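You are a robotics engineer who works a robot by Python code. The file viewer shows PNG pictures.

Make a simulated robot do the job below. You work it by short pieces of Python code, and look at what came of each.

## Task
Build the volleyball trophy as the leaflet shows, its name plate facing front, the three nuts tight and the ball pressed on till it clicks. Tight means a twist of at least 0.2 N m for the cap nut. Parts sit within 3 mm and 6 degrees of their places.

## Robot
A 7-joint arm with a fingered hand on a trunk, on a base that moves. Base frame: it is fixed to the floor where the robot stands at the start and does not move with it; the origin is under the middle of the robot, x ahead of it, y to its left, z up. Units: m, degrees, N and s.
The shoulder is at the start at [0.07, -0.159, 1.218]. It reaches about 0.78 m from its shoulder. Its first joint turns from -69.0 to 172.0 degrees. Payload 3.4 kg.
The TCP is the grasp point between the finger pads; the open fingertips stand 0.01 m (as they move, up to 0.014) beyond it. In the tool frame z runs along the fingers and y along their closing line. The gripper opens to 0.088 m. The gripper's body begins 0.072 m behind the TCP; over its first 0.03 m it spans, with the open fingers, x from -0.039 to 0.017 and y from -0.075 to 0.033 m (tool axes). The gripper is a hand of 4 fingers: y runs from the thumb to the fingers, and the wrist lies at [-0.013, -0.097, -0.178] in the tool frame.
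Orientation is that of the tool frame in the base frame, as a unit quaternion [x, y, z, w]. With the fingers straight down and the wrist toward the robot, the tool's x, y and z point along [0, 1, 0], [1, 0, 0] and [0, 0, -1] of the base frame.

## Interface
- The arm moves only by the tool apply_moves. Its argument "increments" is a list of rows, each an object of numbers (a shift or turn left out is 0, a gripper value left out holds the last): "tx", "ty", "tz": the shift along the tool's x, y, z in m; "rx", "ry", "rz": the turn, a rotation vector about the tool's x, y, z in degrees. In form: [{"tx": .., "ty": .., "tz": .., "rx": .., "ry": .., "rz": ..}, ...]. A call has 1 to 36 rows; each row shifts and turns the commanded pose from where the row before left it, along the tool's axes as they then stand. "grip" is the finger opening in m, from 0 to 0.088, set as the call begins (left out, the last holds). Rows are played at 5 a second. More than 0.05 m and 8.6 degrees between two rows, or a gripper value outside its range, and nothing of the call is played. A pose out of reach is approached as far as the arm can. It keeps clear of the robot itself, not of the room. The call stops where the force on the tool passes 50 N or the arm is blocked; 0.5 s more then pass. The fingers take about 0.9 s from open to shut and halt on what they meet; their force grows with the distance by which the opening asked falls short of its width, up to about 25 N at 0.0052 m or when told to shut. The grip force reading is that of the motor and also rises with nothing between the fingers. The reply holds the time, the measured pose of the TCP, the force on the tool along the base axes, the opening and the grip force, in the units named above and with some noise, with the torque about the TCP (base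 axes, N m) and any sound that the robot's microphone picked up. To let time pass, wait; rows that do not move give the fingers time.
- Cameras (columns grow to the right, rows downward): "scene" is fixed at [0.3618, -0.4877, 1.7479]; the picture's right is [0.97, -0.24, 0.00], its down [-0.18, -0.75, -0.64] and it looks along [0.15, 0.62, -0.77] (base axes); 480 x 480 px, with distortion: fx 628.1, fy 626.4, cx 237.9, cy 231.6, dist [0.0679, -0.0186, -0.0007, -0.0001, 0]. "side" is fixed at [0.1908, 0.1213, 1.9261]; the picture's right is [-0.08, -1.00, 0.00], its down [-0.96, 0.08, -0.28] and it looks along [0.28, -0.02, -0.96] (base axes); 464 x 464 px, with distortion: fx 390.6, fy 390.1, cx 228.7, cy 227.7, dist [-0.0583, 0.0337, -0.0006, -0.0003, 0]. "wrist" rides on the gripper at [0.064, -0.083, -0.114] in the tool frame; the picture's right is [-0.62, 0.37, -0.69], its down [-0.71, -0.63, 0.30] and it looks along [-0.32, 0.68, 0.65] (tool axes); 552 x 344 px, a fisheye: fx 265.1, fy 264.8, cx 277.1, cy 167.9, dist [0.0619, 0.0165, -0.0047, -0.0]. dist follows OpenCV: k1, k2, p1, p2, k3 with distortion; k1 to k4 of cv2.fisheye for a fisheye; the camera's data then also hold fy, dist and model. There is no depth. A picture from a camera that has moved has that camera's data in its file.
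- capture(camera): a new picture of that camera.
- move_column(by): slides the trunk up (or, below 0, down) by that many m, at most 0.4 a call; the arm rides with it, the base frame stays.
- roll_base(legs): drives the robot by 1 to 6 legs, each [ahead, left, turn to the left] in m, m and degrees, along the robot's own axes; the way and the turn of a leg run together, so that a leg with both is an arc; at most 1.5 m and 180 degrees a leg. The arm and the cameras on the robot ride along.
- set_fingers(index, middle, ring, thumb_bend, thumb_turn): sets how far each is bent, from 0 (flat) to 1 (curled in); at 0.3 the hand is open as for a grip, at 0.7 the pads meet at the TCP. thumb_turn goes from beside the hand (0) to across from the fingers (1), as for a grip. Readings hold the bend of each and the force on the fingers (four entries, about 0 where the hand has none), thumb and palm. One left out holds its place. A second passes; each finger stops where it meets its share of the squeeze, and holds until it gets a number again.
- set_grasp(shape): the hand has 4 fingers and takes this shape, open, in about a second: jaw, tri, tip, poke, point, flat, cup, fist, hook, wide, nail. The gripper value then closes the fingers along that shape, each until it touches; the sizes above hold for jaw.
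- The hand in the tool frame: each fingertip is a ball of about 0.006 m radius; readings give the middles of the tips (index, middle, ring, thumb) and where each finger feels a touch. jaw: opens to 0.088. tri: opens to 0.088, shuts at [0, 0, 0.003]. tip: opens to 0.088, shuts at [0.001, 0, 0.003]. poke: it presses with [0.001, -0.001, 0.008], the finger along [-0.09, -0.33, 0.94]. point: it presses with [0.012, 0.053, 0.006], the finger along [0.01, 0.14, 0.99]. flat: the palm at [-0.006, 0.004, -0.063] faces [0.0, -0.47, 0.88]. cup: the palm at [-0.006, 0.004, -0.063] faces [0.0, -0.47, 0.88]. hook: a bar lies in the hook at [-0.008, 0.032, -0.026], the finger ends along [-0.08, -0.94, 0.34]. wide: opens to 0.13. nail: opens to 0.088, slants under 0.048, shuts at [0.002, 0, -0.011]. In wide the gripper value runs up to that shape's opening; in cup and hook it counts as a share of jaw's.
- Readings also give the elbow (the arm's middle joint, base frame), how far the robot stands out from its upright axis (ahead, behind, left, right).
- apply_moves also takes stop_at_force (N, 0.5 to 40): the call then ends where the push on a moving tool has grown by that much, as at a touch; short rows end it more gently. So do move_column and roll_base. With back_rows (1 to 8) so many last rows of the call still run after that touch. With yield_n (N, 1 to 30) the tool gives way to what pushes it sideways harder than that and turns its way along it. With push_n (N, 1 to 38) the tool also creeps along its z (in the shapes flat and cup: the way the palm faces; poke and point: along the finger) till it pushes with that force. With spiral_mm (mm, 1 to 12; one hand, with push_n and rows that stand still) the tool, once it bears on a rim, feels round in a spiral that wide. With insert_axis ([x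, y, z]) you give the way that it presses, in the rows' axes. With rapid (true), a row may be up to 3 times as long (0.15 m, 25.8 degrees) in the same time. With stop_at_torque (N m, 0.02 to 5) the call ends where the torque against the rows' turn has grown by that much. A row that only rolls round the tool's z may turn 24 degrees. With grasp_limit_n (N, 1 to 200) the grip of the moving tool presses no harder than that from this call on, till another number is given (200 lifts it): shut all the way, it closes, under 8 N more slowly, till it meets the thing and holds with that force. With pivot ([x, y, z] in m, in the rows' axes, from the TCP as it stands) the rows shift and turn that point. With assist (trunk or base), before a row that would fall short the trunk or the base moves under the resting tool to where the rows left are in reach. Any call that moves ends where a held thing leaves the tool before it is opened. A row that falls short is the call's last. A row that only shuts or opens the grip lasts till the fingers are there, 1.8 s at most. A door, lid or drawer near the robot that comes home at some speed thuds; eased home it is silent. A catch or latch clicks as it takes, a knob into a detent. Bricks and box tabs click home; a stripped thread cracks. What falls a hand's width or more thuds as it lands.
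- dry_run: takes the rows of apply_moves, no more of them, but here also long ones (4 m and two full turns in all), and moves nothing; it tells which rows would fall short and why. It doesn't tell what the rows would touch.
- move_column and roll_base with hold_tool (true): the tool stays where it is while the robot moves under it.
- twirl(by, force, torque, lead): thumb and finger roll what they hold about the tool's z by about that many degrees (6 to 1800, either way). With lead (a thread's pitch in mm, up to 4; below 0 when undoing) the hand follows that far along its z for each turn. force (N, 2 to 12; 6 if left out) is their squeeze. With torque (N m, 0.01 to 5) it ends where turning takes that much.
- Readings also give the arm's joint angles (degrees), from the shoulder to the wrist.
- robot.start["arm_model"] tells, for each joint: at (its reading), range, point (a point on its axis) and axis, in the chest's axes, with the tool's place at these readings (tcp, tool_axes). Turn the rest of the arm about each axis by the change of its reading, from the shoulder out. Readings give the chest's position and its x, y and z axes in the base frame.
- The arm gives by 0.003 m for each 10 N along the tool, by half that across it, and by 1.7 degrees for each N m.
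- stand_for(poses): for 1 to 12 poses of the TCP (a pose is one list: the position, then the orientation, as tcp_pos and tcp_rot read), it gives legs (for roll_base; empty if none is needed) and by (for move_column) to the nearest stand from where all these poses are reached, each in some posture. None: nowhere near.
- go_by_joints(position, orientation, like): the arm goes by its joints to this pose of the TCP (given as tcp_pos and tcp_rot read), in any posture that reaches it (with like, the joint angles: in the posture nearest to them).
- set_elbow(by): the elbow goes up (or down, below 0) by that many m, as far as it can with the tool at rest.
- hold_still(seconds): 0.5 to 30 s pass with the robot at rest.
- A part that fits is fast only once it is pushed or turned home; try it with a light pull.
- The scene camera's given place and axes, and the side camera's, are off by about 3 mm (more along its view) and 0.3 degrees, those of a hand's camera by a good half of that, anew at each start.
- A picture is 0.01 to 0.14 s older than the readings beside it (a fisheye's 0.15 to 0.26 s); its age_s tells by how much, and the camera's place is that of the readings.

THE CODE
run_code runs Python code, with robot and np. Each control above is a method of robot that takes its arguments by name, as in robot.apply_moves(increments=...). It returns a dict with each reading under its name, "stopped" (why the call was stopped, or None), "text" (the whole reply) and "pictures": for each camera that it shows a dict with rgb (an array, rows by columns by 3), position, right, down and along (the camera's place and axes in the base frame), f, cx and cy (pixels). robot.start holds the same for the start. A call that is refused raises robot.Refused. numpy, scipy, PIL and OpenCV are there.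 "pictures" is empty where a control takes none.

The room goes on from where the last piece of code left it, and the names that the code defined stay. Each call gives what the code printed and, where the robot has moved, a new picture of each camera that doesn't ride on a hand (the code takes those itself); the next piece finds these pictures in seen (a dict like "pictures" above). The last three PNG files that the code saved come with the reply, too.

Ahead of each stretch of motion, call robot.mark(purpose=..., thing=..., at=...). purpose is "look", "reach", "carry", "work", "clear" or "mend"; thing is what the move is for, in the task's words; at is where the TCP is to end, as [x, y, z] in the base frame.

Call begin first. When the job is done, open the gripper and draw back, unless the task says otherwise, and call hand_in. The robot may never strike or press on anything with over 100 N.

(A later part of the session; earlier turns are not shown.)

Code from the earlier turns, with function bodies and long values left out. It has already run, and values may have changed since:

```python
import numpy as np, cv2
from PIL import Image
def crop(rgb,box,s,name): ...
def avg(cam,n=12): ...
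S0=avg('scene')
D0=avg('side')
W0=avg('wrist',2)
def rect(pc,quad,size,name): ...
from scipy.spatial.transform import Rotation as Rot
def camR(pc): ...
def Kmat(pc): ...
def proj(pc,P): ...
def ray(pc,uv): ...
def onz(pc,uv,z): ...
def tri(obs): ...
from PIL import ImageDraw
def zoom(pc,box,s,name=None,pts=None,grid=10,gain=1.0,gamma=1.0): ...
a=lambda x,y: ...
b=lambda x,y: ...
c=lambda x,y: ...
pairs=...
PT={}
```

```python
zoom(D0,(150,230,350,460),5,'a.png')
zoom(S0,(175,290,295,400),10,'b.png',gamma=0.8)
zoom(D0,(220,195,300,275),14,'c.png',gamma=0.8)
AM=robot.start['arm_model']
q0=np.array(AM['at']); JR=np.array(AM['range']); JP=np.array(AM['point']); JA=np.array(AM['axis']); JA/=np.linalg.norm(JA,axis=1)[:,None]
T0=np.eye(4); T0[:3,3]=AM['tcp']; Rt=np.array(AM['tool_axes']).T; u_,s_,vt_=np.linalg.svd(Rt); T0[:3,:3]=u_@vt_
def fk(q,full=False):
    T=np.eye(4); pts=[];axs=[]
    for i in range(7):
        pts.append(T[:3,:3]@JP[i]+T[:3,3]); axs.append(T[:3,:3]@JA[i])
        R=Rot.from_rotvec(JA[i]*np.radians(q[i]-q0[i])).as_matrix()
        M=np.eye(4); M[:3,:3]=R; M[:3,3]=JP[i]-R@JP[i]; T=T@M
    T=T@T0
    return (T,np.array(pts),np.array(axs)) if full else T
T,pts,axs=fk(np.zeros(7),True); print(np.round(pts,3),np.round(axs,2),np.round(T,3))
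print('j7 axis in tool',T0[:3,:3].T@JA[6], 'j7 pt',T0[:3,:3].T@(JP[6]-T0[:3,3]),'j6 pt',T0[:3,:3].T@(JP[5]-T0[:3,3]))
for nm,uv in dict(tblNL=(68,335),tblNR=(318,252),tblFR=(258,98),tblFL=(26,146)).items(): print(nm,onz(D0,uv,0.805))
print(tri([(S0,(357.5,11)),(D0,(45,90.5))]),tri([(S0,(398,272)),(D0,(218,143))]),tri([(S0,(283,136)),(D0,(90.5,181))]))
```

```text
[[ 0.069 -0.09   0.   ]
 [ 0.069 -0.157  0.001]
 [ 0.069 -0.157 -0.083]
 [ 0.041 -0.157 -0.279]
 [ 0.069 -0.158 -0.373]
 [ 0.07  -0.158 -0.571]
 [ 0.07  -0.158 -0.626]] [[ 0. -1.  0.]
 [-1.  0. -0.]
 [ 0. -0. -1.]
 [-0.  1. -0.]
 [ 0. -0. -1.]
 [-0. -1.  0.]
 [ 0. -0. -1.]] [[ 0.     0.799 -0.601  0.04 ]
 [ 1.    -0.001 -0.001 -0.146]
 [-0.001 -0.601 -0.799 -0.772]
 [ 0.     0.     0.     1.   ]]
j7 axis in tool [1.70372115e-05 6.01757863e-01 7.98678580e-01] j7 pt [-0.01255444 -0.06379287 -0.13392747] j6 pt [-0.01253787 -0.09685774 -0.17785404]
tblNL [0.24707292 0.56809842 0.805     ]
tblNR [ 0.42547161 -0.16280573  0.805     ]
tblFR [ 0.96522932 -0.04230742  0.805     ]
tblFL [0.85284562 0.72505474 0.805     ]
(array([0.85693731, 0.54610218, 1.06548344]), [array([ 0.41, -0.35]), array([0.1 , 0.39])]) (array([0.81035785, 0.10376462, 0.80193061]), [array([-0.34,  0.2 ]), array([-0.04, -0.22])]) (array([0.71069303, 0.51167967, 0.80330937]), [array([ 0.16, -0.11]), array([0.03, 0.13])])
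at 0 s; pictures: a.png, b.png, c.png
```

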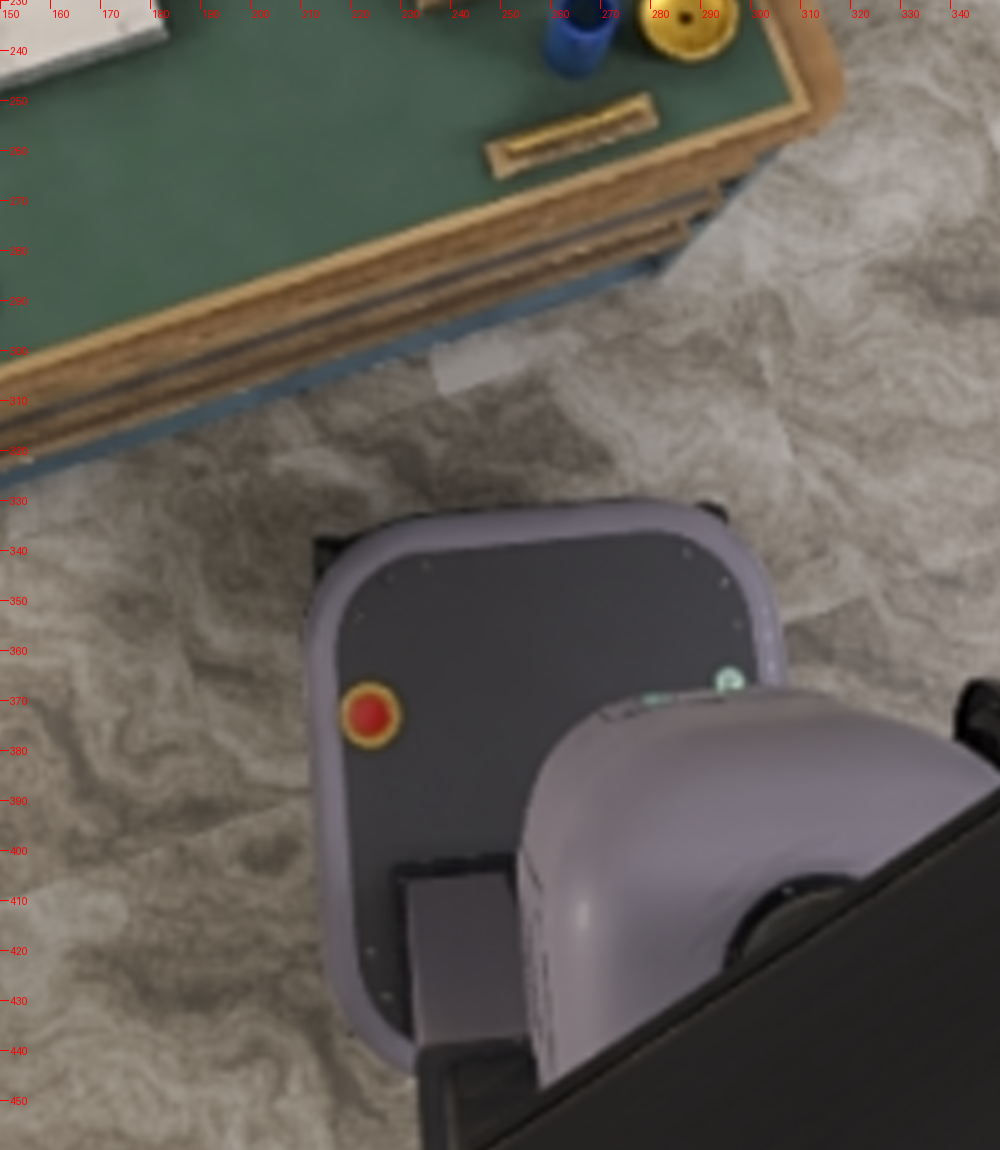

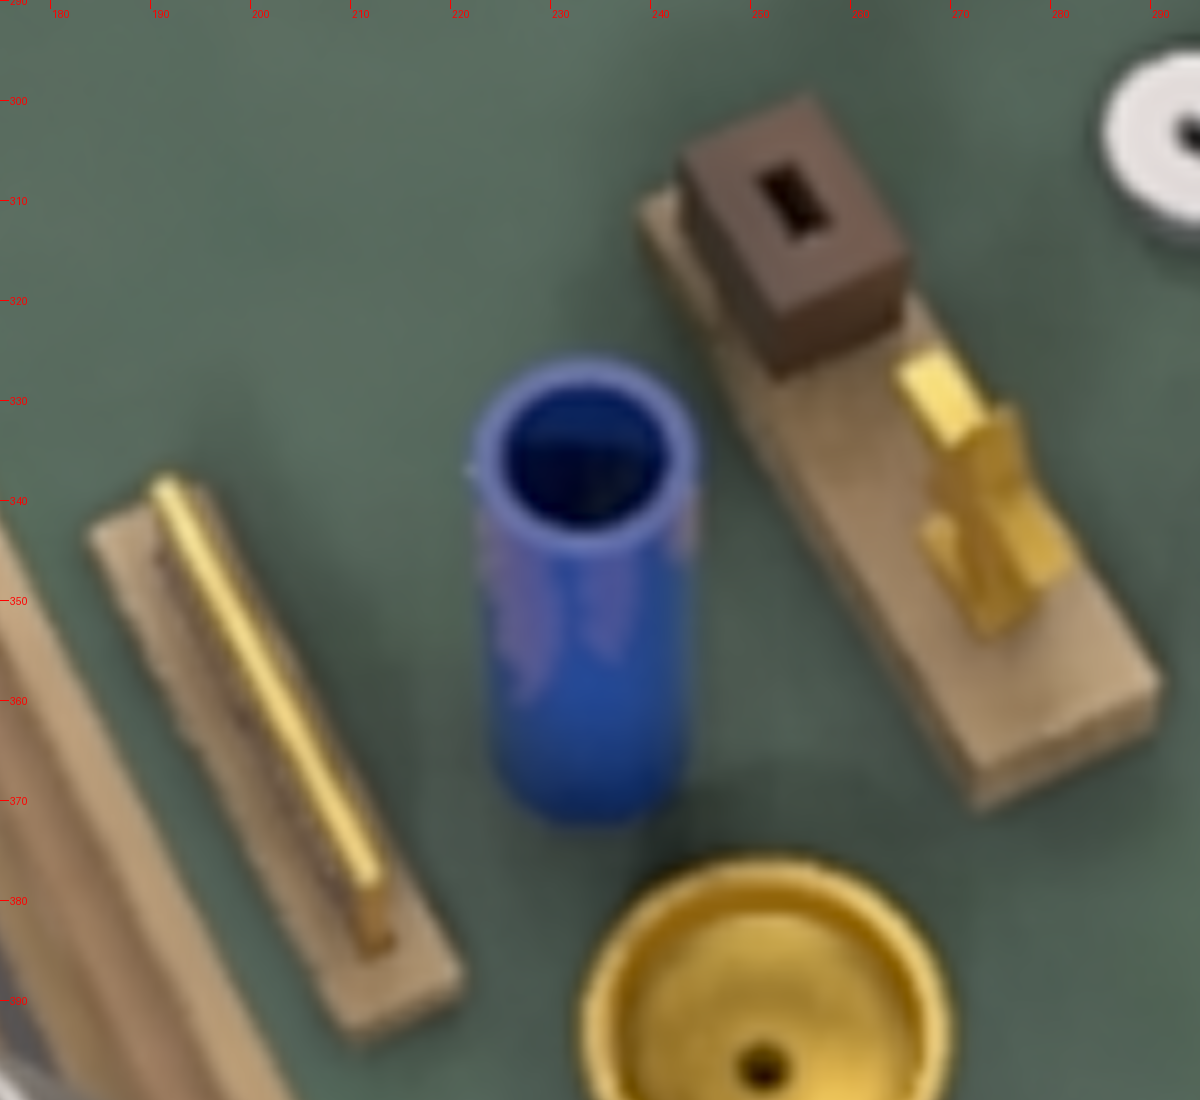

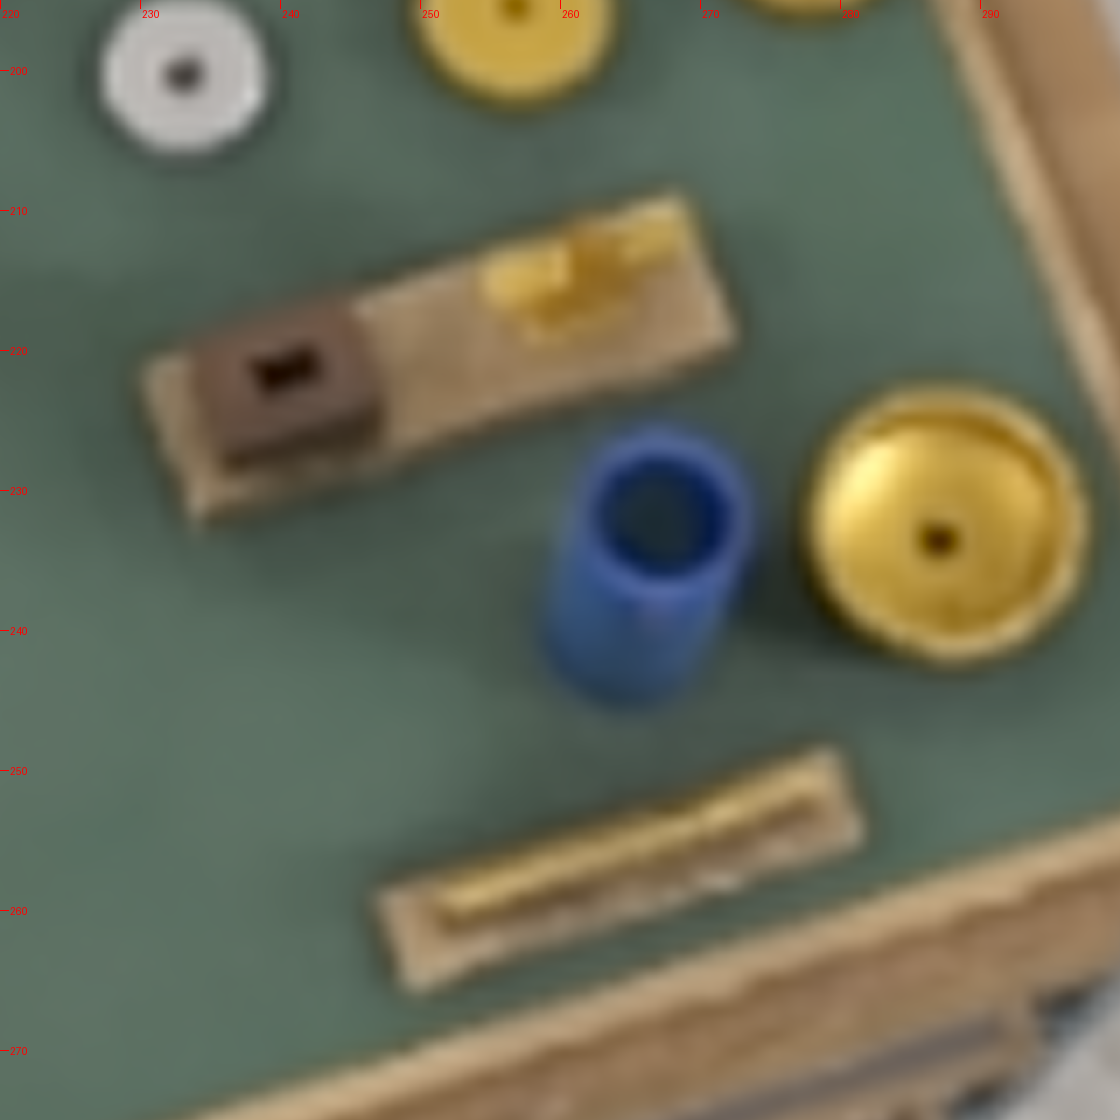

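```python
R0=Rot.from_quat(robot.start['tcp_rot']).as_matrix(); p0=np.array(robot.start['tcp_pos'])
tp=np.array(robot.start['fingertips']+[[0.064,-0.083,-0.114],[-0.013,-0.097,-0.178],[-0.0125,-0.064,-0.134],[0,0,0],[-0.006,0.004,-0.063]])
Pw=tp@R0.T+p0
print(proj(S0,Pw),proj(D0,Pw))
zoom(D0,(380,125,464,235),10,'a.png',pts=Pw,gamma=0.7)
zoom(S0,(270,400,480,480),7,'b.png',pts=Pw,gamma=0.6)
zoom(W0,(150,100,552,344),3,'c.png',pts=Pw[[0,1,2,3,7,8]],gamma=0.7,grid=20)
print(onz(D0,(282,264),0),onz(D0,(150,327),0))
```

```text
[[433.81790179 505.79326998]
 [441.14791167 519.46118879]
 [447.18833674 532.35115867]
 [350.53714591 533.13093642]
 [311.21290166 440.58647753]
 [331.16250246 505.30526084]
 [360.79575629 510.70039109]
 [394.36314244 521.08444266]
 [412.53796906 508.4476135 ]] [[389.5688494  155.07153721]
 [394.60146508 154.22485632]
 [400.01890925 153.57415482]
 [399.50926224 189.87027134]
 [396.33201965 186.33327445]
 [446.75983775 177.95250133]
 [432.16768065 172.26341128]
 [395.60334615 171.69173397]
 [408.34265608 158.99428122]]
[ 0.54828852 -0.17703655  0.        ] [0.2948046  0.49228897 0.        ]
at 0 s; pictures: a.png, b.png, c.png
```

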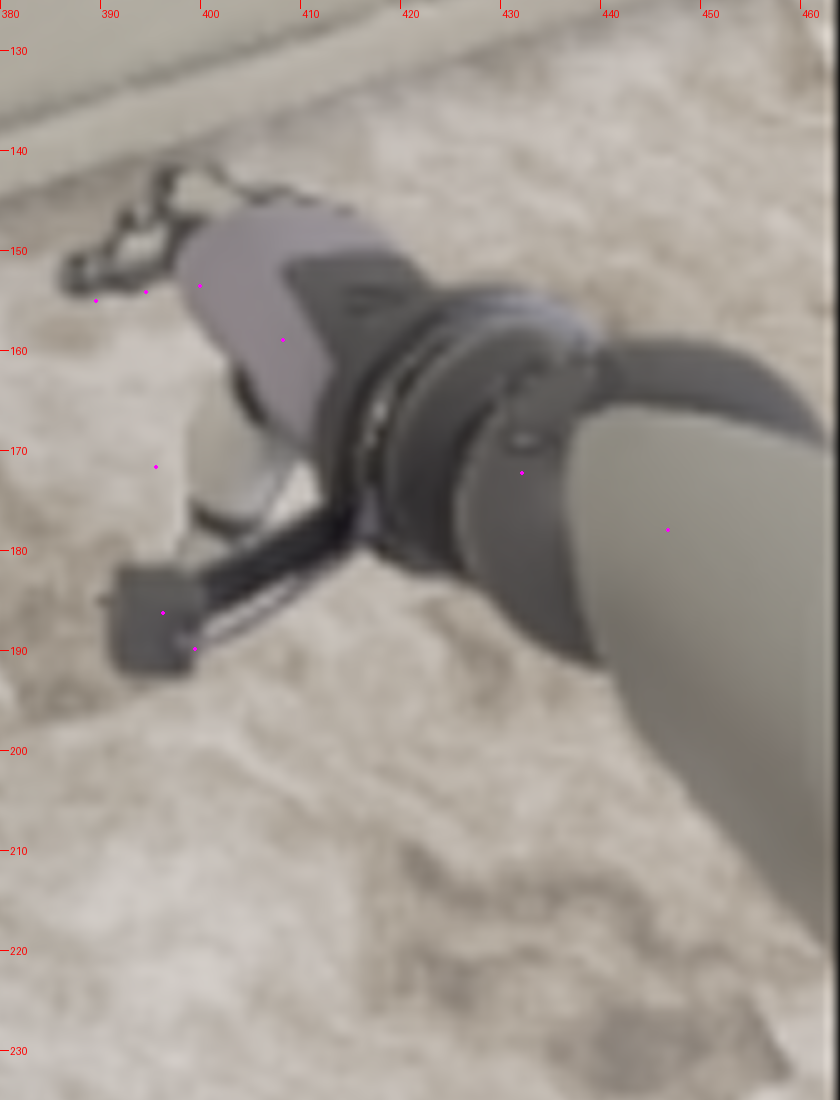

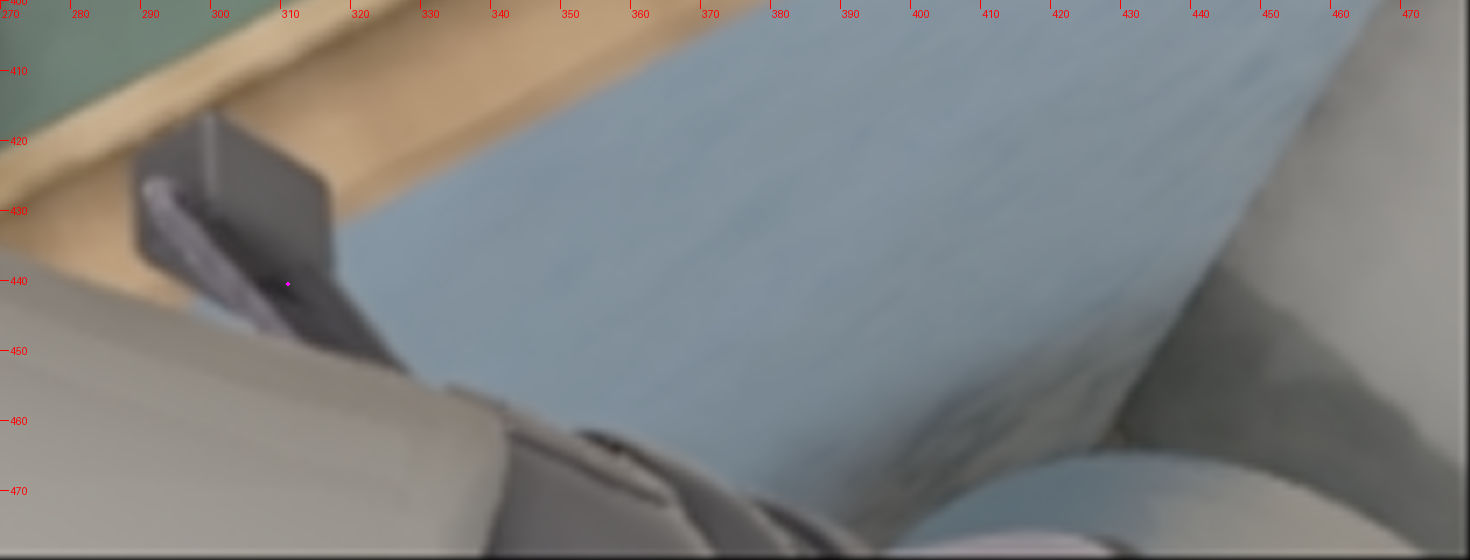

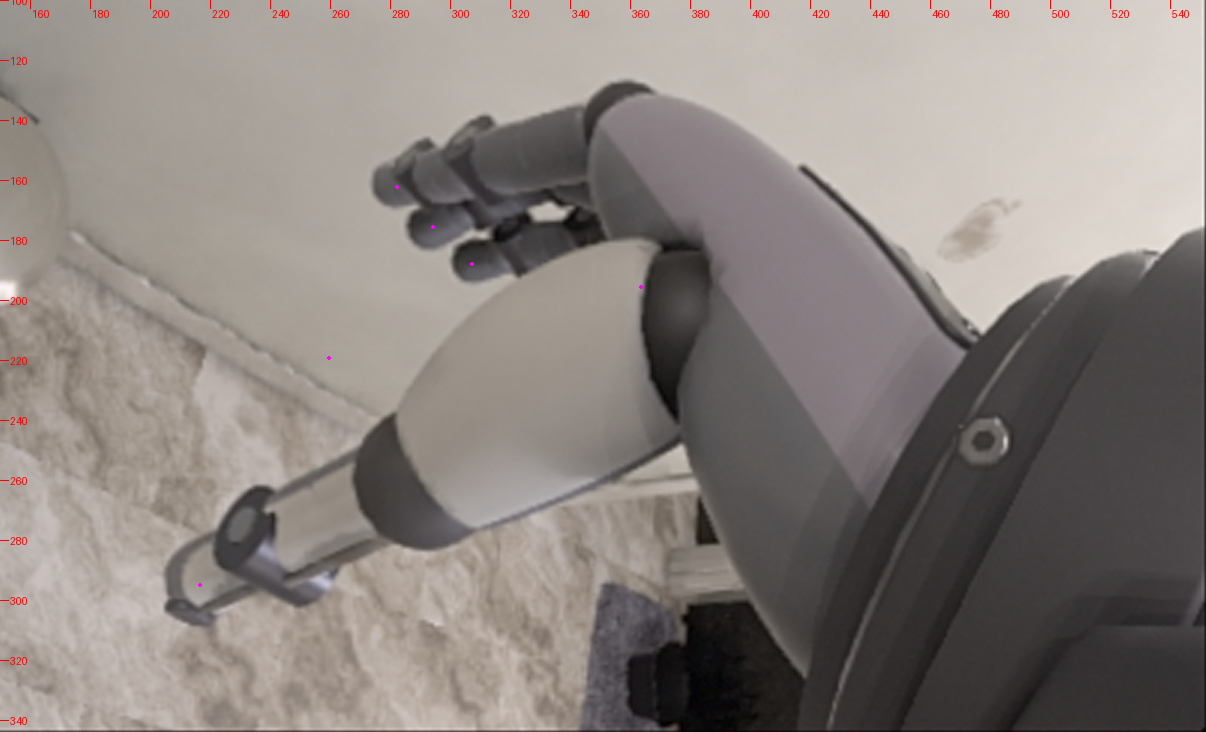

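```python
from scipy.optimize import least_squares
TH=np.radians(13.5)
U=np.array([np.cos(TH),np.sin(TH),0]); V=np.array([-np.sin(TH),np.cos(TH),0]); Z=np.array([0,0,1.])
def uv(P): return np.array([P@U,P@V,P[2]])
def xyz(u,v,z): return u*U+v*V+z*Z
def ori(yaw=0,lean=0,pitch=0):
    # yaw: from table's u; lean>0: hand body leans toward +x_tool; pitch>0: body leans toward +y_tool
    R=np.array([V,U,-Z]).T
    R=Rot.from_rotvec(Z*np.radians(yaw)).as_matrix()@R
    R=R@Rot.from_rotvec([0,-np.radians(lean),0]).as_matrix()@Rot.from_rotvec([np.radians(pitch),0,0]).as_matrix()
    return R
print(uv(-ori(0,25,0)[:,2]),uv(-ori(0,0,15)[:,2]))
for k in PT: print(k,np.round(uv(PT[k]),4))
def ik(P,R,stand,qi=None,tries=3):
    x,y,h,cz=stand
    Rb=Rot.from_euler('z',h,degrees=True).as_matrix()
    Pl=Rb.T@(P-np.array([x,y,cz])); Rl=Rb.T@R
    mid=JR.mean(1); half=(JR[:,1]-JR[:,0])/2
    def f(q):
        T=fk(q); return np.r_[(T[:3,3]-Pl)*100,Rot.from_matrix(T[:3,:3]@Rl.T).as_rotvec()*10,0.03*((q-mid)/half)**3]
    best=None
    for t in range(tries):
        s=qi if (qi is not None and t==0) else [q0,np.array([60,40,0,60,0,0,0.]),np.array([80,70,-40,70,40,-30,0.])][t%3]
        o=least_squares(f,np.clip(s,JR[:,0]+1,JR[:,1]-1),bounds=(JR[:,0],JR[:,1]),max_nfev=60)
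        e=np.linalg.norm(o.fun[:6])
        if best is None or e<best[0]: best=(e,o.x)
        if e<0.02: break
    return best
def wristd(P,R,stand):
    x,y,h,cz=stand; Rb=Rot.from_euler('z',h,degrees=True).as_matrix()
    sh=Rb@np.array([0.069,-0.157,0])+[x,y,cz]
    return np.linalg.norm(P+R@np.array([-0.0125,-0.097,-0.178])-sh)
def at(k,z): P=PT[k].copy(); P[2]=z; return P
poses={'blockP':(at('blockslot',.838),ori(0,25,5)),'blockI':(at('socket',.854),ori(0,25,5)),
'plateP':(xyz(.409,-.10,.84),ori(180)),'plateI':(xyz(.6814,.211,.865),ori(0)),
'starP':(xyz(.524,-.12,.85),ori(0)),
'colA':(at('colA',.817),ori(-60,-30)),'colB':(at('colB',.817),ori(0,-30)),'colC':(at('colC',.817),ori(-20,-30)),
'colL':(at('rodL',.848),ori(-90,-30)),'colR':(at('rodR',.848),ori(0,-30)),
'capA':(at('capA',.82),ori(30)),'capB':(at('capB',.82),ori(10)),'deckP':(at('stud',.845),ori(-90)),'deckP2':(at('stud',.845),ori(-70)),
'deckI':(xyz(.62,.21,1.0),ori(90)),'deckI2':(xyz(.62,.21,1.0),ori(110)),'nut1':(at('nut1',.82),ori(30)),'cup':(at('cuprim',.825),ori(-30)),'ballI':(xyz(.62,.21,1.1),ori(0))}
for vb in (0.2,0.25,0.3):
  for cz in (1.218,1.14):
    B=xyz(0.11,vb,0); st=(B[0],B[1],13.5,cz)
    print(vb,cz,' '.join(f"{k}:{wristd(P,R,st):.2f}" for k,(P,R) in poses.items()))
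ps=[robot.capture(camera='wrist') for i in range(20)]
print(ps[0].keys())
print(np.std([p['pictures']['wrist']['position'] for p in ps],0),np.std([p['pictures']['wrist']['along'] for p in ps],0))
```

```text
[5.63957756e-18 4.22618262e-01 9.06307787e-01] [ 2.58819045e-01 -6.54121552e-18  9.65925826e-01]
capA [0.7162 0.4021 0.826 ]
capB [0.7525 0.2489 0.8251]
capC [ 0.5933 -0.1417  0.8243]
colA [0.5385 0.3778 0.8252]
colB [0.7552 0.1702 0.8248]
colC [ 0.5938 -0.2102  0.8245]
spacer [0.4361 0.2765 0.8413]
washer [ 0.6037 -0.0697  0.8175]
tubeA [0.5908 0.0738 0.8985]
tubeB [0.6568 0.0567 0.8979]
tubeC [ 0.458  -0.1191  0.8984]
cuphole [ 0.4537 -0.1876  0.8185]
cuprim [ 0.4539 -0.188   0.8304]
ball [0.6196 0.4101 0.8501]
rodL [0.6369 0.2825 0.9743]
rodN [0.5638 0.2082 0.9762]
rodR [0.6372 0.1389 0.9744]
socket [0.6303 0.2108 0.8414]
blockslot [ 0.524  -0.0651  0.8474]
stud [ 0.7041 -0.1202  0.9115]
h1 [ 0.6848 -0.0486  0.8354]
h2 [ 0.7553 -0.1201  0.8337]
h3 [ 0.6848 -0.193   0.835 ]
baseNL [0.54   0.3148 0.8422]
baseNR [0.5384 0.1045 0.8436]
baseFL [0.694  0.3171 0.8409]
nut1 [0.4301 0.4528 0.8397]
nut2 [0.4583 0.393  0.8388]
nut3 [0.4034 0.399  0.8387]
plateL [ 0.4101 -0.0603  0.8384]
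plateR [ 0.4085 -0.1419  0.843 ]
slotL [0.6818 0.2519 0.8491]
slotR [0.681  0.1698 0.8486]
deckNL [ 0.6609 -0.0256  0.8343]
deckNR [ 0.6599 -0.2164  0.8357]
matFL [0.789  0.4709 0.8098]
matNL [0.3874 0.4723 0.8069]
0.2 1.218 blockP:0.34 blockI:0.48 plateP:0.40 plateI:0.47 starP:0.36 colA:0.50 colB:0.54 colC:0.50 colL:0.54 colR:0.42 capA:0.59 capB:0.56 deckP:0.55 deckP2:0.52 deckI:0.46 deckI2:0.49 nut1:0.45 cup:0.34 ballI:0.38
0.2 1.14 blockP:0.30 blockI:0.45 plateP:0.37 plateI:0.44 starP:0.32 colA:0.47 colB:0.51 colC:0.46 colL:0.51 colR:0.39 capA:0.57 capB:0.53 deckP:0.53 deckP2:0.50 deckI:0.46 deckI2:0.49 nut1:0.42 cup:0.30 ballI:0.40
0.25 1.218 blockP:0.35 blockI:0.46 plateP:0.42 plateI:0.45 starP:0.39 colA:0.46 colB:0.54 colC:0.53 colL:0.51 colR:0.43 capA:0.57 capB:0.54 deckP:0.56 deckP2:0.53 deckI:0.46 deckI2:0.49 nut1:0.41 cup:0.37 ballI:0.36
0.25 1.14 blockP:0.31 blockI:0.43 plateP:0.39 plateI:0.43 starP:0.35 colA:0.43 colB:0.51 colC:0.50 colL:0.48 colR:0.39 capA:0.54 capB:0.52 deckP:0.54 deckP2:0.51 deckI:0.46 deckI2:0.49 nut1:0.37 cup:0.33 ballI:0.39
0.3 1.218 blockP:0.36 blockI:0.44 plateP:0.45 plateI:0.45 starP:0.42 colA:0.43 colB:0.55 colC:0.56 colL:0.48 colR:0.44 capA:0.55 capB:0.53 deckP:0.57 deckP2:0.55 deckI:0.46 deckI2:0.49 nut1:0.38 cup:0.41 ballI:0.35
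0.3 1.14 blockP:0.33 blockI:0.41 plateP:0.42 plateI:0.42 starP:0.39 colA:0.39 colB:0.52 colC:0.53 colL:0.45 colR:0.40 capA:0.52 capB:0.51 deckP:0.55 deckP2:0.52 deckI:0.46 deckI2:0.49 nut1:0.34 cup:0.37 ballI:0.37
dict_keys(['stopped', 'text', 'taken', 'pictures'])
[5.55111512e-17 5.55111512e-17 2.22044605e-16] [0.00000000e+00 1.11022302e-16 0.00000000e+00]
at 0 s; pictures: none, as the robot has not moved
```

```python
zoom(S0,(60,140,200,400),4,'a.png',gamma=0.7)
zoom(D0,(55,280,175,350),10,'b.png',gamma=0.7)
for s,d in [((90,208.3),(103,330.4)),((100.3,244.5),(115.6,331.6))]:
    P,e=tri([(S0,s),(D0,d)]); print(uv(P),e)
for cz in (1.218,1.16):
    B=xyz(0.10,0.25,0); st=(B[0],B[1],13.5,cz)
    for k,(P,R) in poses.items():
        e,q=ik(P,R,st); print(cz,k,round(e,2),np.round(q))
```

```text
[0.37224683 0.43256365 0.68415618] [array([-0.9,  0.4]), array([-0.19, -0.68])]
[0.37185504 0.42933685 0.55557503] [array([-1.1,  0.5]), array([-0.22, -0.81])]
1.218 blockP 0.0 [116.  30.  -0. 115.  20.  45. -58.]
1.218 blockI 0.0 [106.  -9.  25.  84.  77.  49. -84.]
1.218 plateP 0.0 [ 101.   65.   36.   94.  -72.  -80. -162.]
1.218 plateI 0.0 [107.   4.  24.  84.  55.  26. -64.]
1.218 starP 0.0 [131.  61.  -9. 105. -21.  14. -41.]
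1.218 colA 0.0 [ 76. -13.  52.  82.  45.  88.   4.]
1.218 colB 0.0 [ 79.  18.  43.  44.  18. -12. -41.]
1.218 colC 0.0 [ 83.  62.  29.  54.  47. -31. -76.]
1.218 colL 0.0 [82. -9. 52. 63. 66. 87.  4.]
1.218 colR 0.0 [ 105.   25.   14.   93.  127.  -24. -139.]
1.218 capA 0.07 [ 70. -23.  30.  12. -44. -26.   4.]
1.218 capB 0.0 [  86.   -4.   27.   44.  103.   17. -126.]
1.218 deckP 0.0 [ 82.  18.  27.  26. 109.  62. -74.]
1.218 deckP2 0.0 [ 94.  21.  13.  50. 106.  42. -75.]
1.218 deckI 0.0 [122.  20.  28.  83.   4. -44. -94.]
1.218 deckI2 0.0 [ 114.   20.   37.   71.   -6.  -61. -102.]
1.218 nut1 0.0 [ 77.  -7.  57.  99.  29.  65. -76.]
1.218 cup 0.0 [130.  58. -22. 109. -14.  31. -20.]
1.218 ballI 0.0 [156.  -4.  17. 110. -54. -16.  65.]
1.16 blockP 0.0 [129.  23.  -7. 123.  22.  39. -55.]
1.16 blockI 0.0 [117. -10.  25.  91.  85.  47. -88.]
1.16 plateP 0.0 [ 119.   68.   25.  101.  -70.  -86. -160.]
1.16 plateI 0.0 [117.   4.  24.  90.  66.  25. -72.]
1.16 starP 0.0 [148.  54. -21. 112. -24.  11. -32.]
1.16 colA 0.0 [ 85. -10.  57.  91.  50.  92.   4.]
1.16 colB 0.0 [ 92.  21.  35.  58.  24.  -9. -41.]
1.16 colC 0.0 [101.  73.  28.  66.  18. -25. -57.]
1.16 colL 0.0 [ 97. -12.  45.  73.  81.  84.   7.]
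1.16 colR 0.0 [ 118.   18.    5.  101.  123.  -26. -127.]
1.16 capA 0.0 [  88.  -14.   41.   41.  110.   24. -150.]
1.16 capB 0.0 [  96.    1.   33.   56.   93.   22. -120.]
1.16 deckP 0.0 [ 97.  19.  14.  43. 117.  60. -71.]
1.16 deckP2 0.0 [106.  19.   5.  60. 113.  41. -77.]
1.16 deckI 0.0 [130.  19.  26.  84.   7. -50. -91.]
1.16 deckI2 0.0 [ 122.   18.   34.   72.   -1.  -66. -101.]
1.16 nut1 0.0 [ 89.  -8.  60. 107.  39.  66. -74.]
1.16 cup 0.0 [142.  47. -34. 117. -19.  28.  -8.]
1.16 ballI 0.0 [160.   4.  22. 107. -50. -28.  56.]
at 0 s; pictures: a.png, b.png
```

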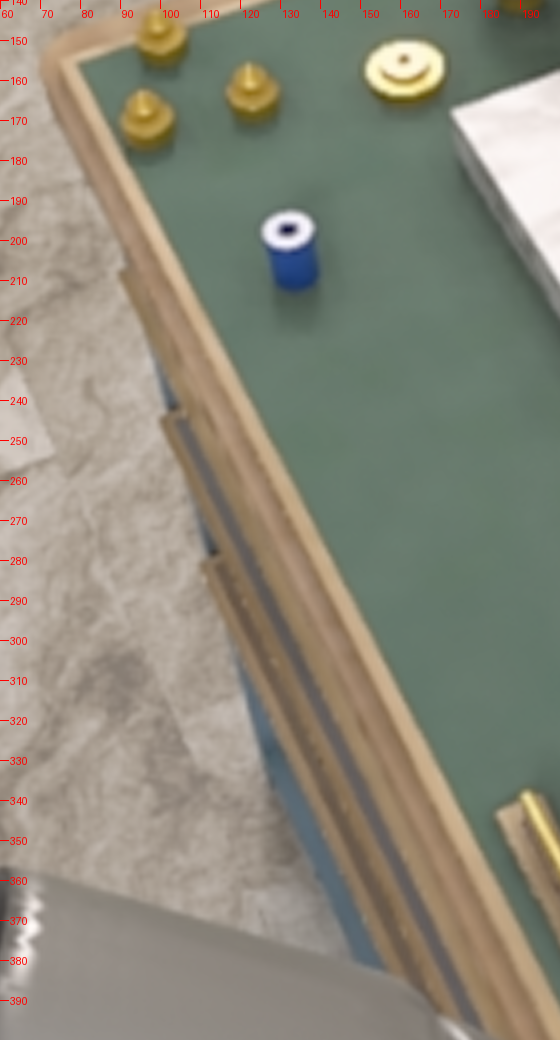

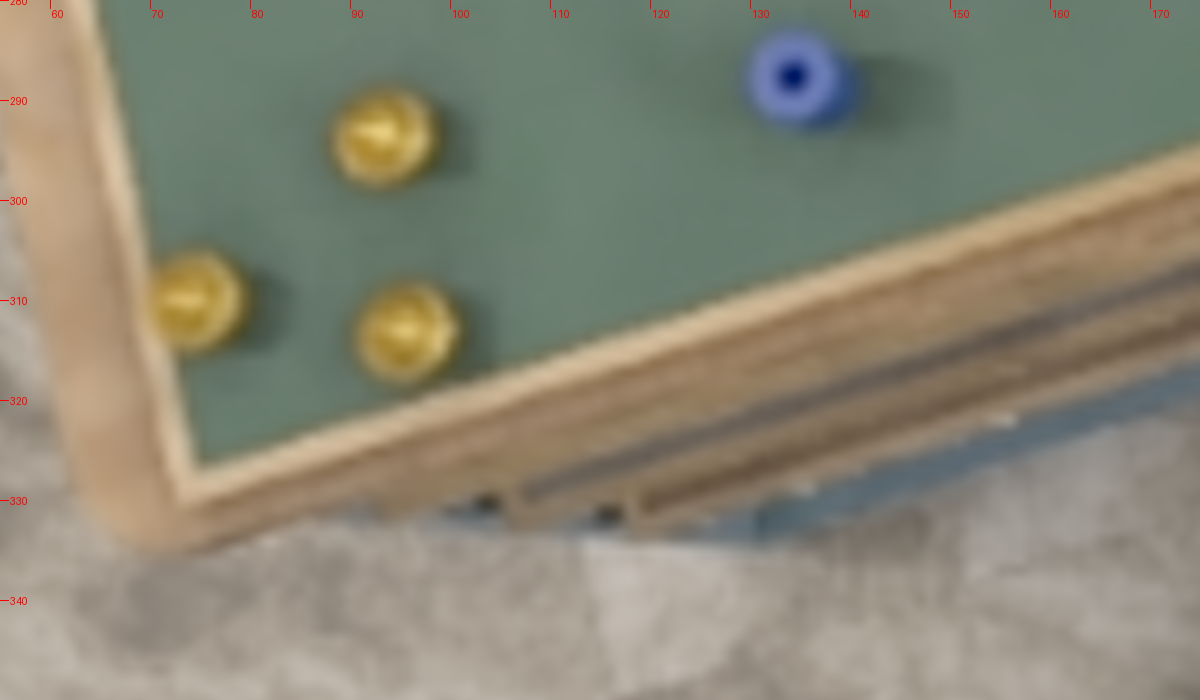

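```python
B=xyz(0.10,0.25,0); th=np.radians(13.5)
M=np.array([[np.sin(th),-(1-np.cos(th))],[1-np.cos(th),np.sin(th)]])/th
leg=np.linalg.solve(M,B[:2]); print(leg)
robot.mark(purpose="reach",thing="dark block",at=[float(x) for x in xyz(0.67,-0.09,1.02)])
r=robot.roll_base(legs=[[float(leg[0]),float(leg[1]),13.5]])
print(r['text'])
W1=avg('wrist',4); r1=r
zoom(W1,(0,0,552,344),2.6,'a.png',grid=20)
```

```text
[0.0700845  0.26062331]
time: 2.3
tcp_pos: [0.6755, 0.0756, 1.0222]
tcp_rot: [0.619, 0.786, 0.0, -0.001]
contact_force: [0.0, 1.4, -0.6]
ft_torque: [-0.04, 0.04, 0.0]
gripper_width: 0.0877
finger_force: 0.1
shape: jaw
bend: [0.3, 0.3, 0.3, 0.3, 0.97]
finger forces: [0.0, 0.0, 0.0, 0.0, 0.1, 0.0]
fingertips: [[0.0051, 0.0484, 0.0017], [-0.0092, 0.0503, 0.0027], [-0.0227, 0.05, 0.0004], [-0.0002, -0.0496, 0.0013]]
joint angles: [138.7, 27.3, -9.5, 88.8, 19.1, -12.3, -47.2]
elbow: [0.3524, 0.046, 1.3821]
trunk travel left (down, up): [-0.84, 0.0]
robot x, y, heading: [0.0396, 0.2691, 13.5]
stands out: [0.637, 0.252, 0.257, 0.402]
chest position: [0.0402, 0.2679, 1.2176]
chest axes: [[0.9719, 0.2356, -0.0009], [-0.2356, 0.9719, 0.0006], [0.001, -0.0003, 1.0]]
at 2 s; pictures: scene, side, a.png
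```

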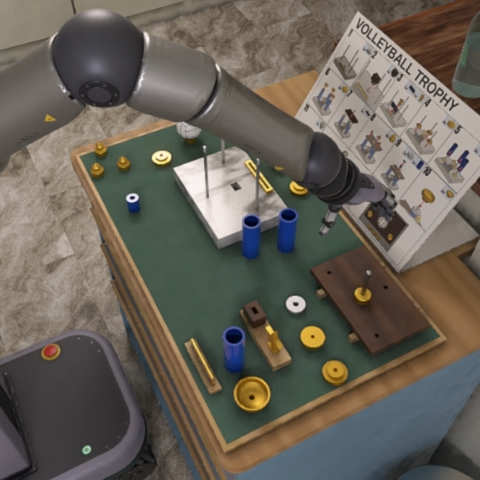

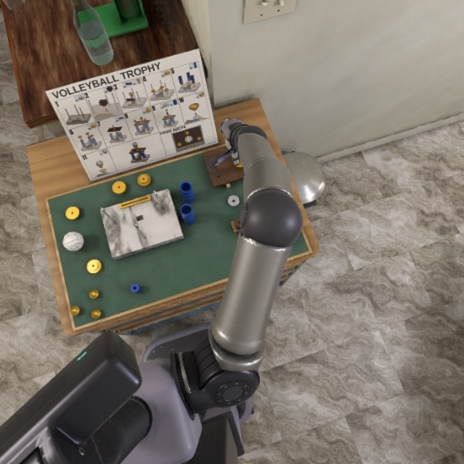

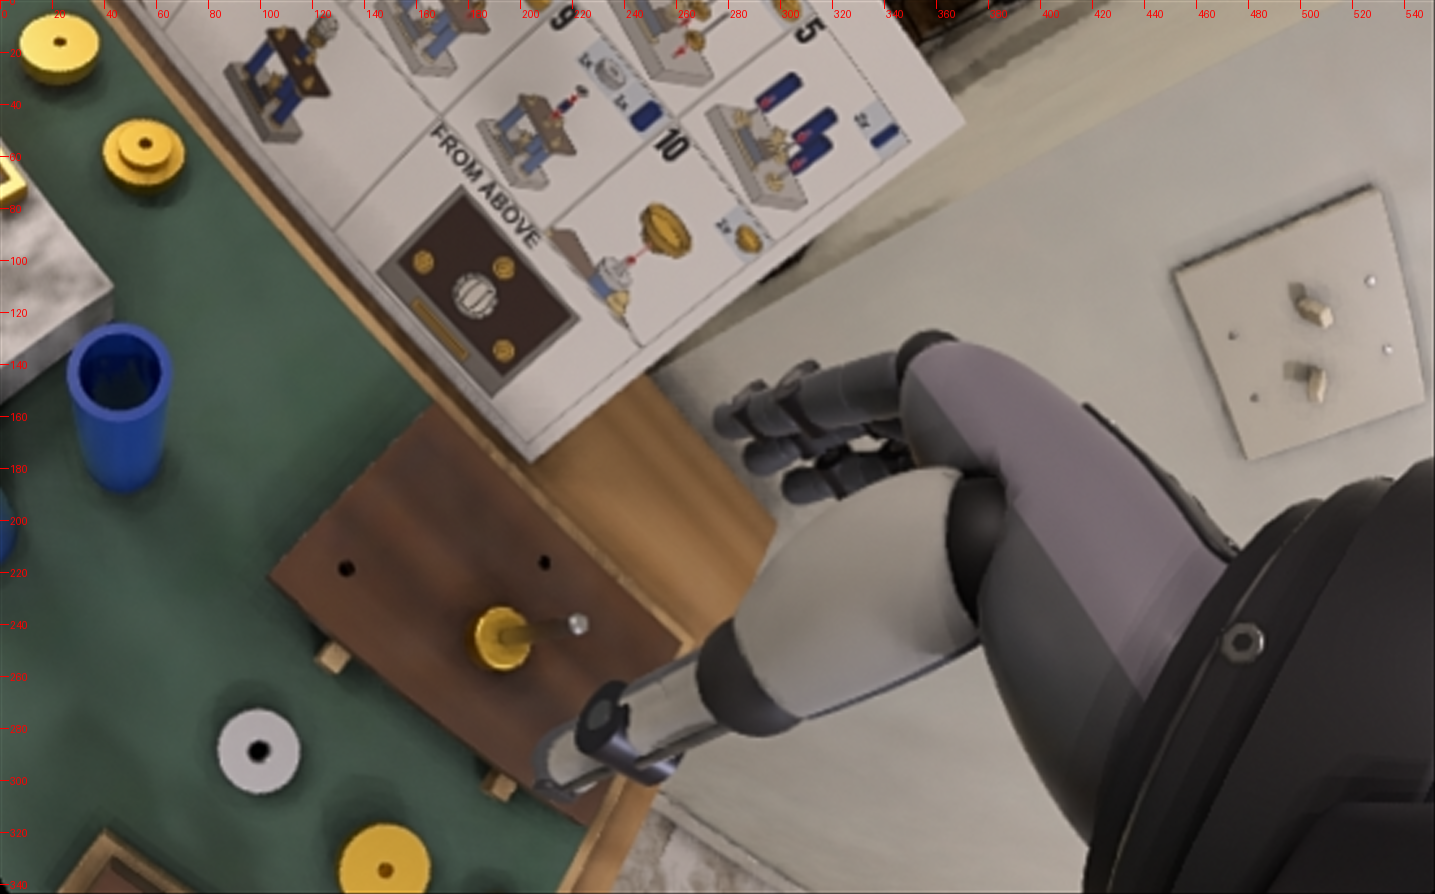

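```python
from scipy.spatial.transform import Slerp
LAST=r; LOG=[]
def meas(r=None):
    r=r or LAST
    return np.array(r['tcp_pos'],float),Rot.from_quat(r['tcp_rot']).as_matrix()
CMD=list(meas())
def sync():
    CMD[:]=meas()
def show(r,extra=''):
    P,R=meas(r); e=P-CMD[0]; er=np.degrees(Rot.from_matrix(R@CMD[1].T).as_rotvec())
    snd=[l for l in r['text'].split('\n') if not any(l.startswith(k) for k in ('time','tcp_','contact_force','ft_torque','gripper_width','finger_force','shape','bend','finger forces','fingertips','joint angles','elbow','trunk travel','robot x','stands out','chest'))]
    print(extra,'t',r['time'],'uvz',np.round(uv(P),4),'err mm',np.round(uv(e)*1000,1),'deg',np.round(uv(er),2),'F',np.round(uv(np.array(r['contact_force'])),1),'T',r['ft_torque'],'w',r['gripper_width'],'ff',r['finger_force'],r['finger forces'],'q',r['joint angles'],'stop',r['stopped'],snd)
def done(r,extra=''):
    global LAST
    LAST=r; LOG.append(r); show(r,extra); return r
def curve(wps,start=None,rad=0.04,v=0.04,w=7.5,acc=2.0,dec=2.5):
    W=[tuple(start or CMD)]+[(np.array(p,float),R) for p,R in wps]
    def seg(a,b,t): return (a[0]+(b[0]-a[0])*t, Rot.from_rotvec(Rot.from_matrix(b[1]@a[1].T).as_rotvec()*t).as_matrix()@a[1])
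    D=[W[0]]
    for i in range(1,len(W)):
        if i==len(W)-1:
            s=D[-1]; D+=[seg(s,W[i],t) for t in np.linspace(0,1,60)[1:]]
        else:
            ri=rad[i-1] if hasattr(rad,'__len__') else rad
            l1=max(np.linalg.norm(W[i][0]-W[i-1][0]),1e-6); l2=max(np.linalg.norm(W[i+1][0]-W[i][0]),1e-6)
            A=seg(W[i],W[i-1],min(0.5,ri/l1)); Bq=seg(W[i],W[i+1],min(0.5,ri/l2))
            s=D[-1]; D+=[seg(s,A,t) for t in np.linspace(0,1,40)[1:]]
            D+=[seg(seg(A,W[i],t),seg(W[i],Bq,t),t) for t in np.linspace(0,1,30)[1:]]
    ds=[0]+[max(np.linalg.norm(D[i][0]-D[i-1][0])/v,np.degrees(Rot.from_matrix(D[i][1]@D[i-1][1].T).magnitude())/w,1e-9) for i in range(1,len(D))]
    s=np.cumsum(ds); L=s[-1]
    n=max(int(np.ceil(L+(acc+dec)/2)),1)
    t=np.arange(n)+0.5
    sp=np.minimum(1,np.minimum(t/max(acc,1e-6),(n-t)/max(dec,1e-6)))
    while sp.sum()<L:
        n+=1; t=np.arange(n)+0.5; sp=np.minimum(1,np.minimum(t/max(acc,1e-6),(n-t)/max(dec,1e-6)))
    ss=np.cumsum(sp)/sp.sum()*L
    out=[]
    for x in ss:
        i=min(max(np.searchsorted(s,x),1),len(D)-1); out.append(seg(D[i-1],D[i],np.clip((x-s[i-1])/(s[i]-s[i-1]),0,1)))
    return out
def rows_of(ps,start=None):
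    P,R=start or CMD; rows=[]
    for Pn,Rn in ps:
        t=R.T@(Pn-P); rv=np.degrees(Rot.from_matrix(R.T@Rn).as_rotvec())
        rows.append(dict(tx=float(t[0]),ty=float(t[1]),tz=float(t[2]),rx=float(rv[0]),ry=float(rv[1]),rz=float(rv[2]))); P,R=Pn,Rn
    return rows
def dry(ps,start=None):
    rows=rows_of(ps,start); t=robot.dry_run(increments=rows[:36])['text']; print('dry',len(rows),t); return t
def play(ps,still=0,tag='',**kw):
    ps=list(ps)+[ps[-1]]*still
    for i in range(0,len(ps),36):
        ch=ps[i:i+36]; r=robot.apply_moves(increments=rows_of(ch),**kw)
        CMD[:]=ch[-1]; done(r,tag)
        if r['stopped']: sync(); break
    return r
def go(wps,still=0,tag='',rad=0.04,v=0.04,w=7.5,acc=2.0,dec=2.5,**kw):
    return play(curve(wps,rad=rad,v=v,w=w,acc=acc,dec=dec),still,tag,**kw)
def mark(p,t,P): robot.mark(purpose=p,thing=t,at=[round(float(x),4) for x in P])
VIEWS={}
def wpic(name,n=4):
    pc=avg('wrist',n); pc['reading']=LAST; pc['cmd']=(CMD[0].copy(),CMD[1].copy()); VIEWS[name]=pc; return pc
W1['reading']=r; W1['cmd']=tuple(CMD); VIEWS['w1']=W1
W0['reading']=robot.start; W0['cmd']=meas(robot.start); VIEWS['w0']=W0
Rb=ori(0,25,5); Pb=at('blockslot',0.838)
pre=Pb+Z*0.055+V*0.012
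mark('reach','dark block',pre)
done(robot.set_grasp(shape='tri')); print(LAST['fingertips'],LAST['bend'])
CMD[0]=CMD[0]-Z*0.05
done(robot.move_column(by=-0.05))
ps=curve([(pre+Z*0.06+V*0.01,Rb),(pre,Rb)],rad=0.04)
dry(ps)
```

```text
t 3.2 uvz [ 0.6742 -0.087   1.0225] err mm [-0.3 -2.8  0.3] deg [0. 0. 0.] F [ 0.2 -0.8 -0.1] T [0.01, -0.01, -0.02] w 0.0861 ff 0.0 [0.0, 0.1, 0.0, 0.0, 0.1, 0.0] q [138.7, 27.3, -9.5, 88.8, 19.1, -12.4, -47.2] stop None []
[[0.0072, 0.0495, 0.0023], [-0.0069, 0.0503, 0.003], [-0.021, -0.0066, -0.0417], [-0.0002, -0.0496, 0.0013]] [0.31, 0.3, 0.92, 0.3, 0.97]
 t 4.3 uvz [ 0.6738 -0.0857  0.9723] err mm [-0.7 -1.5  0.1] deg [0. 0. 0.] F [ 0.3 -0.1  0.4] T [0.0, 0.02, 0.0] w 0.0861 ff 0.1 [0.0, 0.1, 0.0, 0.0, 0.0, 0.1] q [138.7, 27.3, -9.5, 88.7, 18.9, -12.4, -47.0] stop None []
dry 8 every row is in reach
fingertips at the last pose, as now bent (base frame): [[0.568, 0.084, 0.885], [0.572, 0.072, 0.89], [0.519, 0.069, 0.945], [0.472, 0.059, 0.897]]
at 4 s; pictures: scene, side
```

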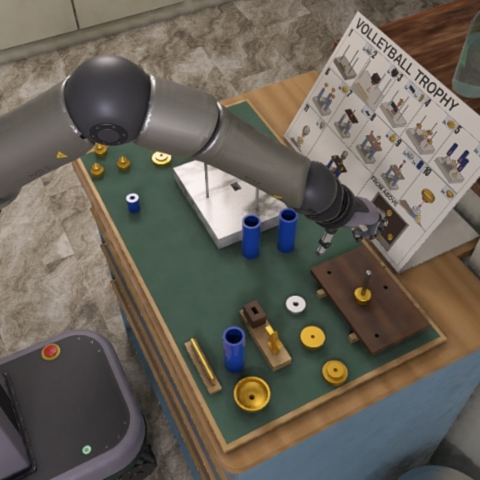

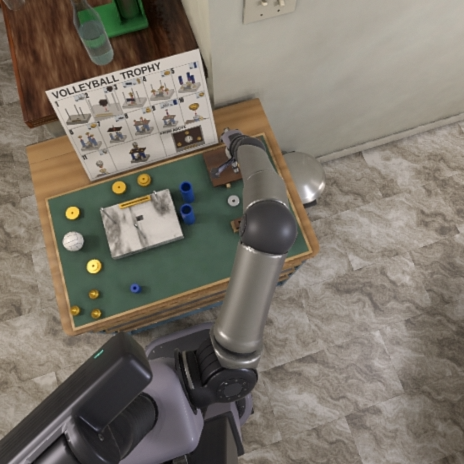

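```python
sync()
wpic('w2')
ps=curve([(pre+Z*0.06+V*0.01,Rb),(pre,Rb)],rad=0.04)
play(ps,still=1,grip=0.05)
print(LAST['fingertips'])
pc=wpic('w3')
allP=np.array(list(PT.values()))
zoom(VIEWS['w2'],(0,0,400,344),3,'a.png',grid=20,pts=allP)
zoom(pc,(0,0,460,344),3,'b.png',grid=20,pts=allP)
```

```text
t 7.1 uvz [ 0.5234 -0.0519  0.8955] err mm [-0.5  1.1  2.5] deg [ 0.19 -0.26  0.39] F [-0.6  0.1  0.1] T [0.0, -0.02, 0.01] w 0.0502 ff 0.1 [0.0, 0.0, 0.0, 0.1, 0.1, 0.0] q [137.9, 8.9, -13.0, 128.8, 19.2, 31.3, -42.1] stop None ["joints allow a turn about the tool's z of: [350.0, -220.0]"]
[[0.0067, 0.0312, 0.0042], [-0.0077, 0.0313, 0.0035], [-0.0212, -0.0059, -0.0464], [0.0006, -0.0321, 0.003]]
at 7 s; pictures: scene, side, a.png, b.png
```

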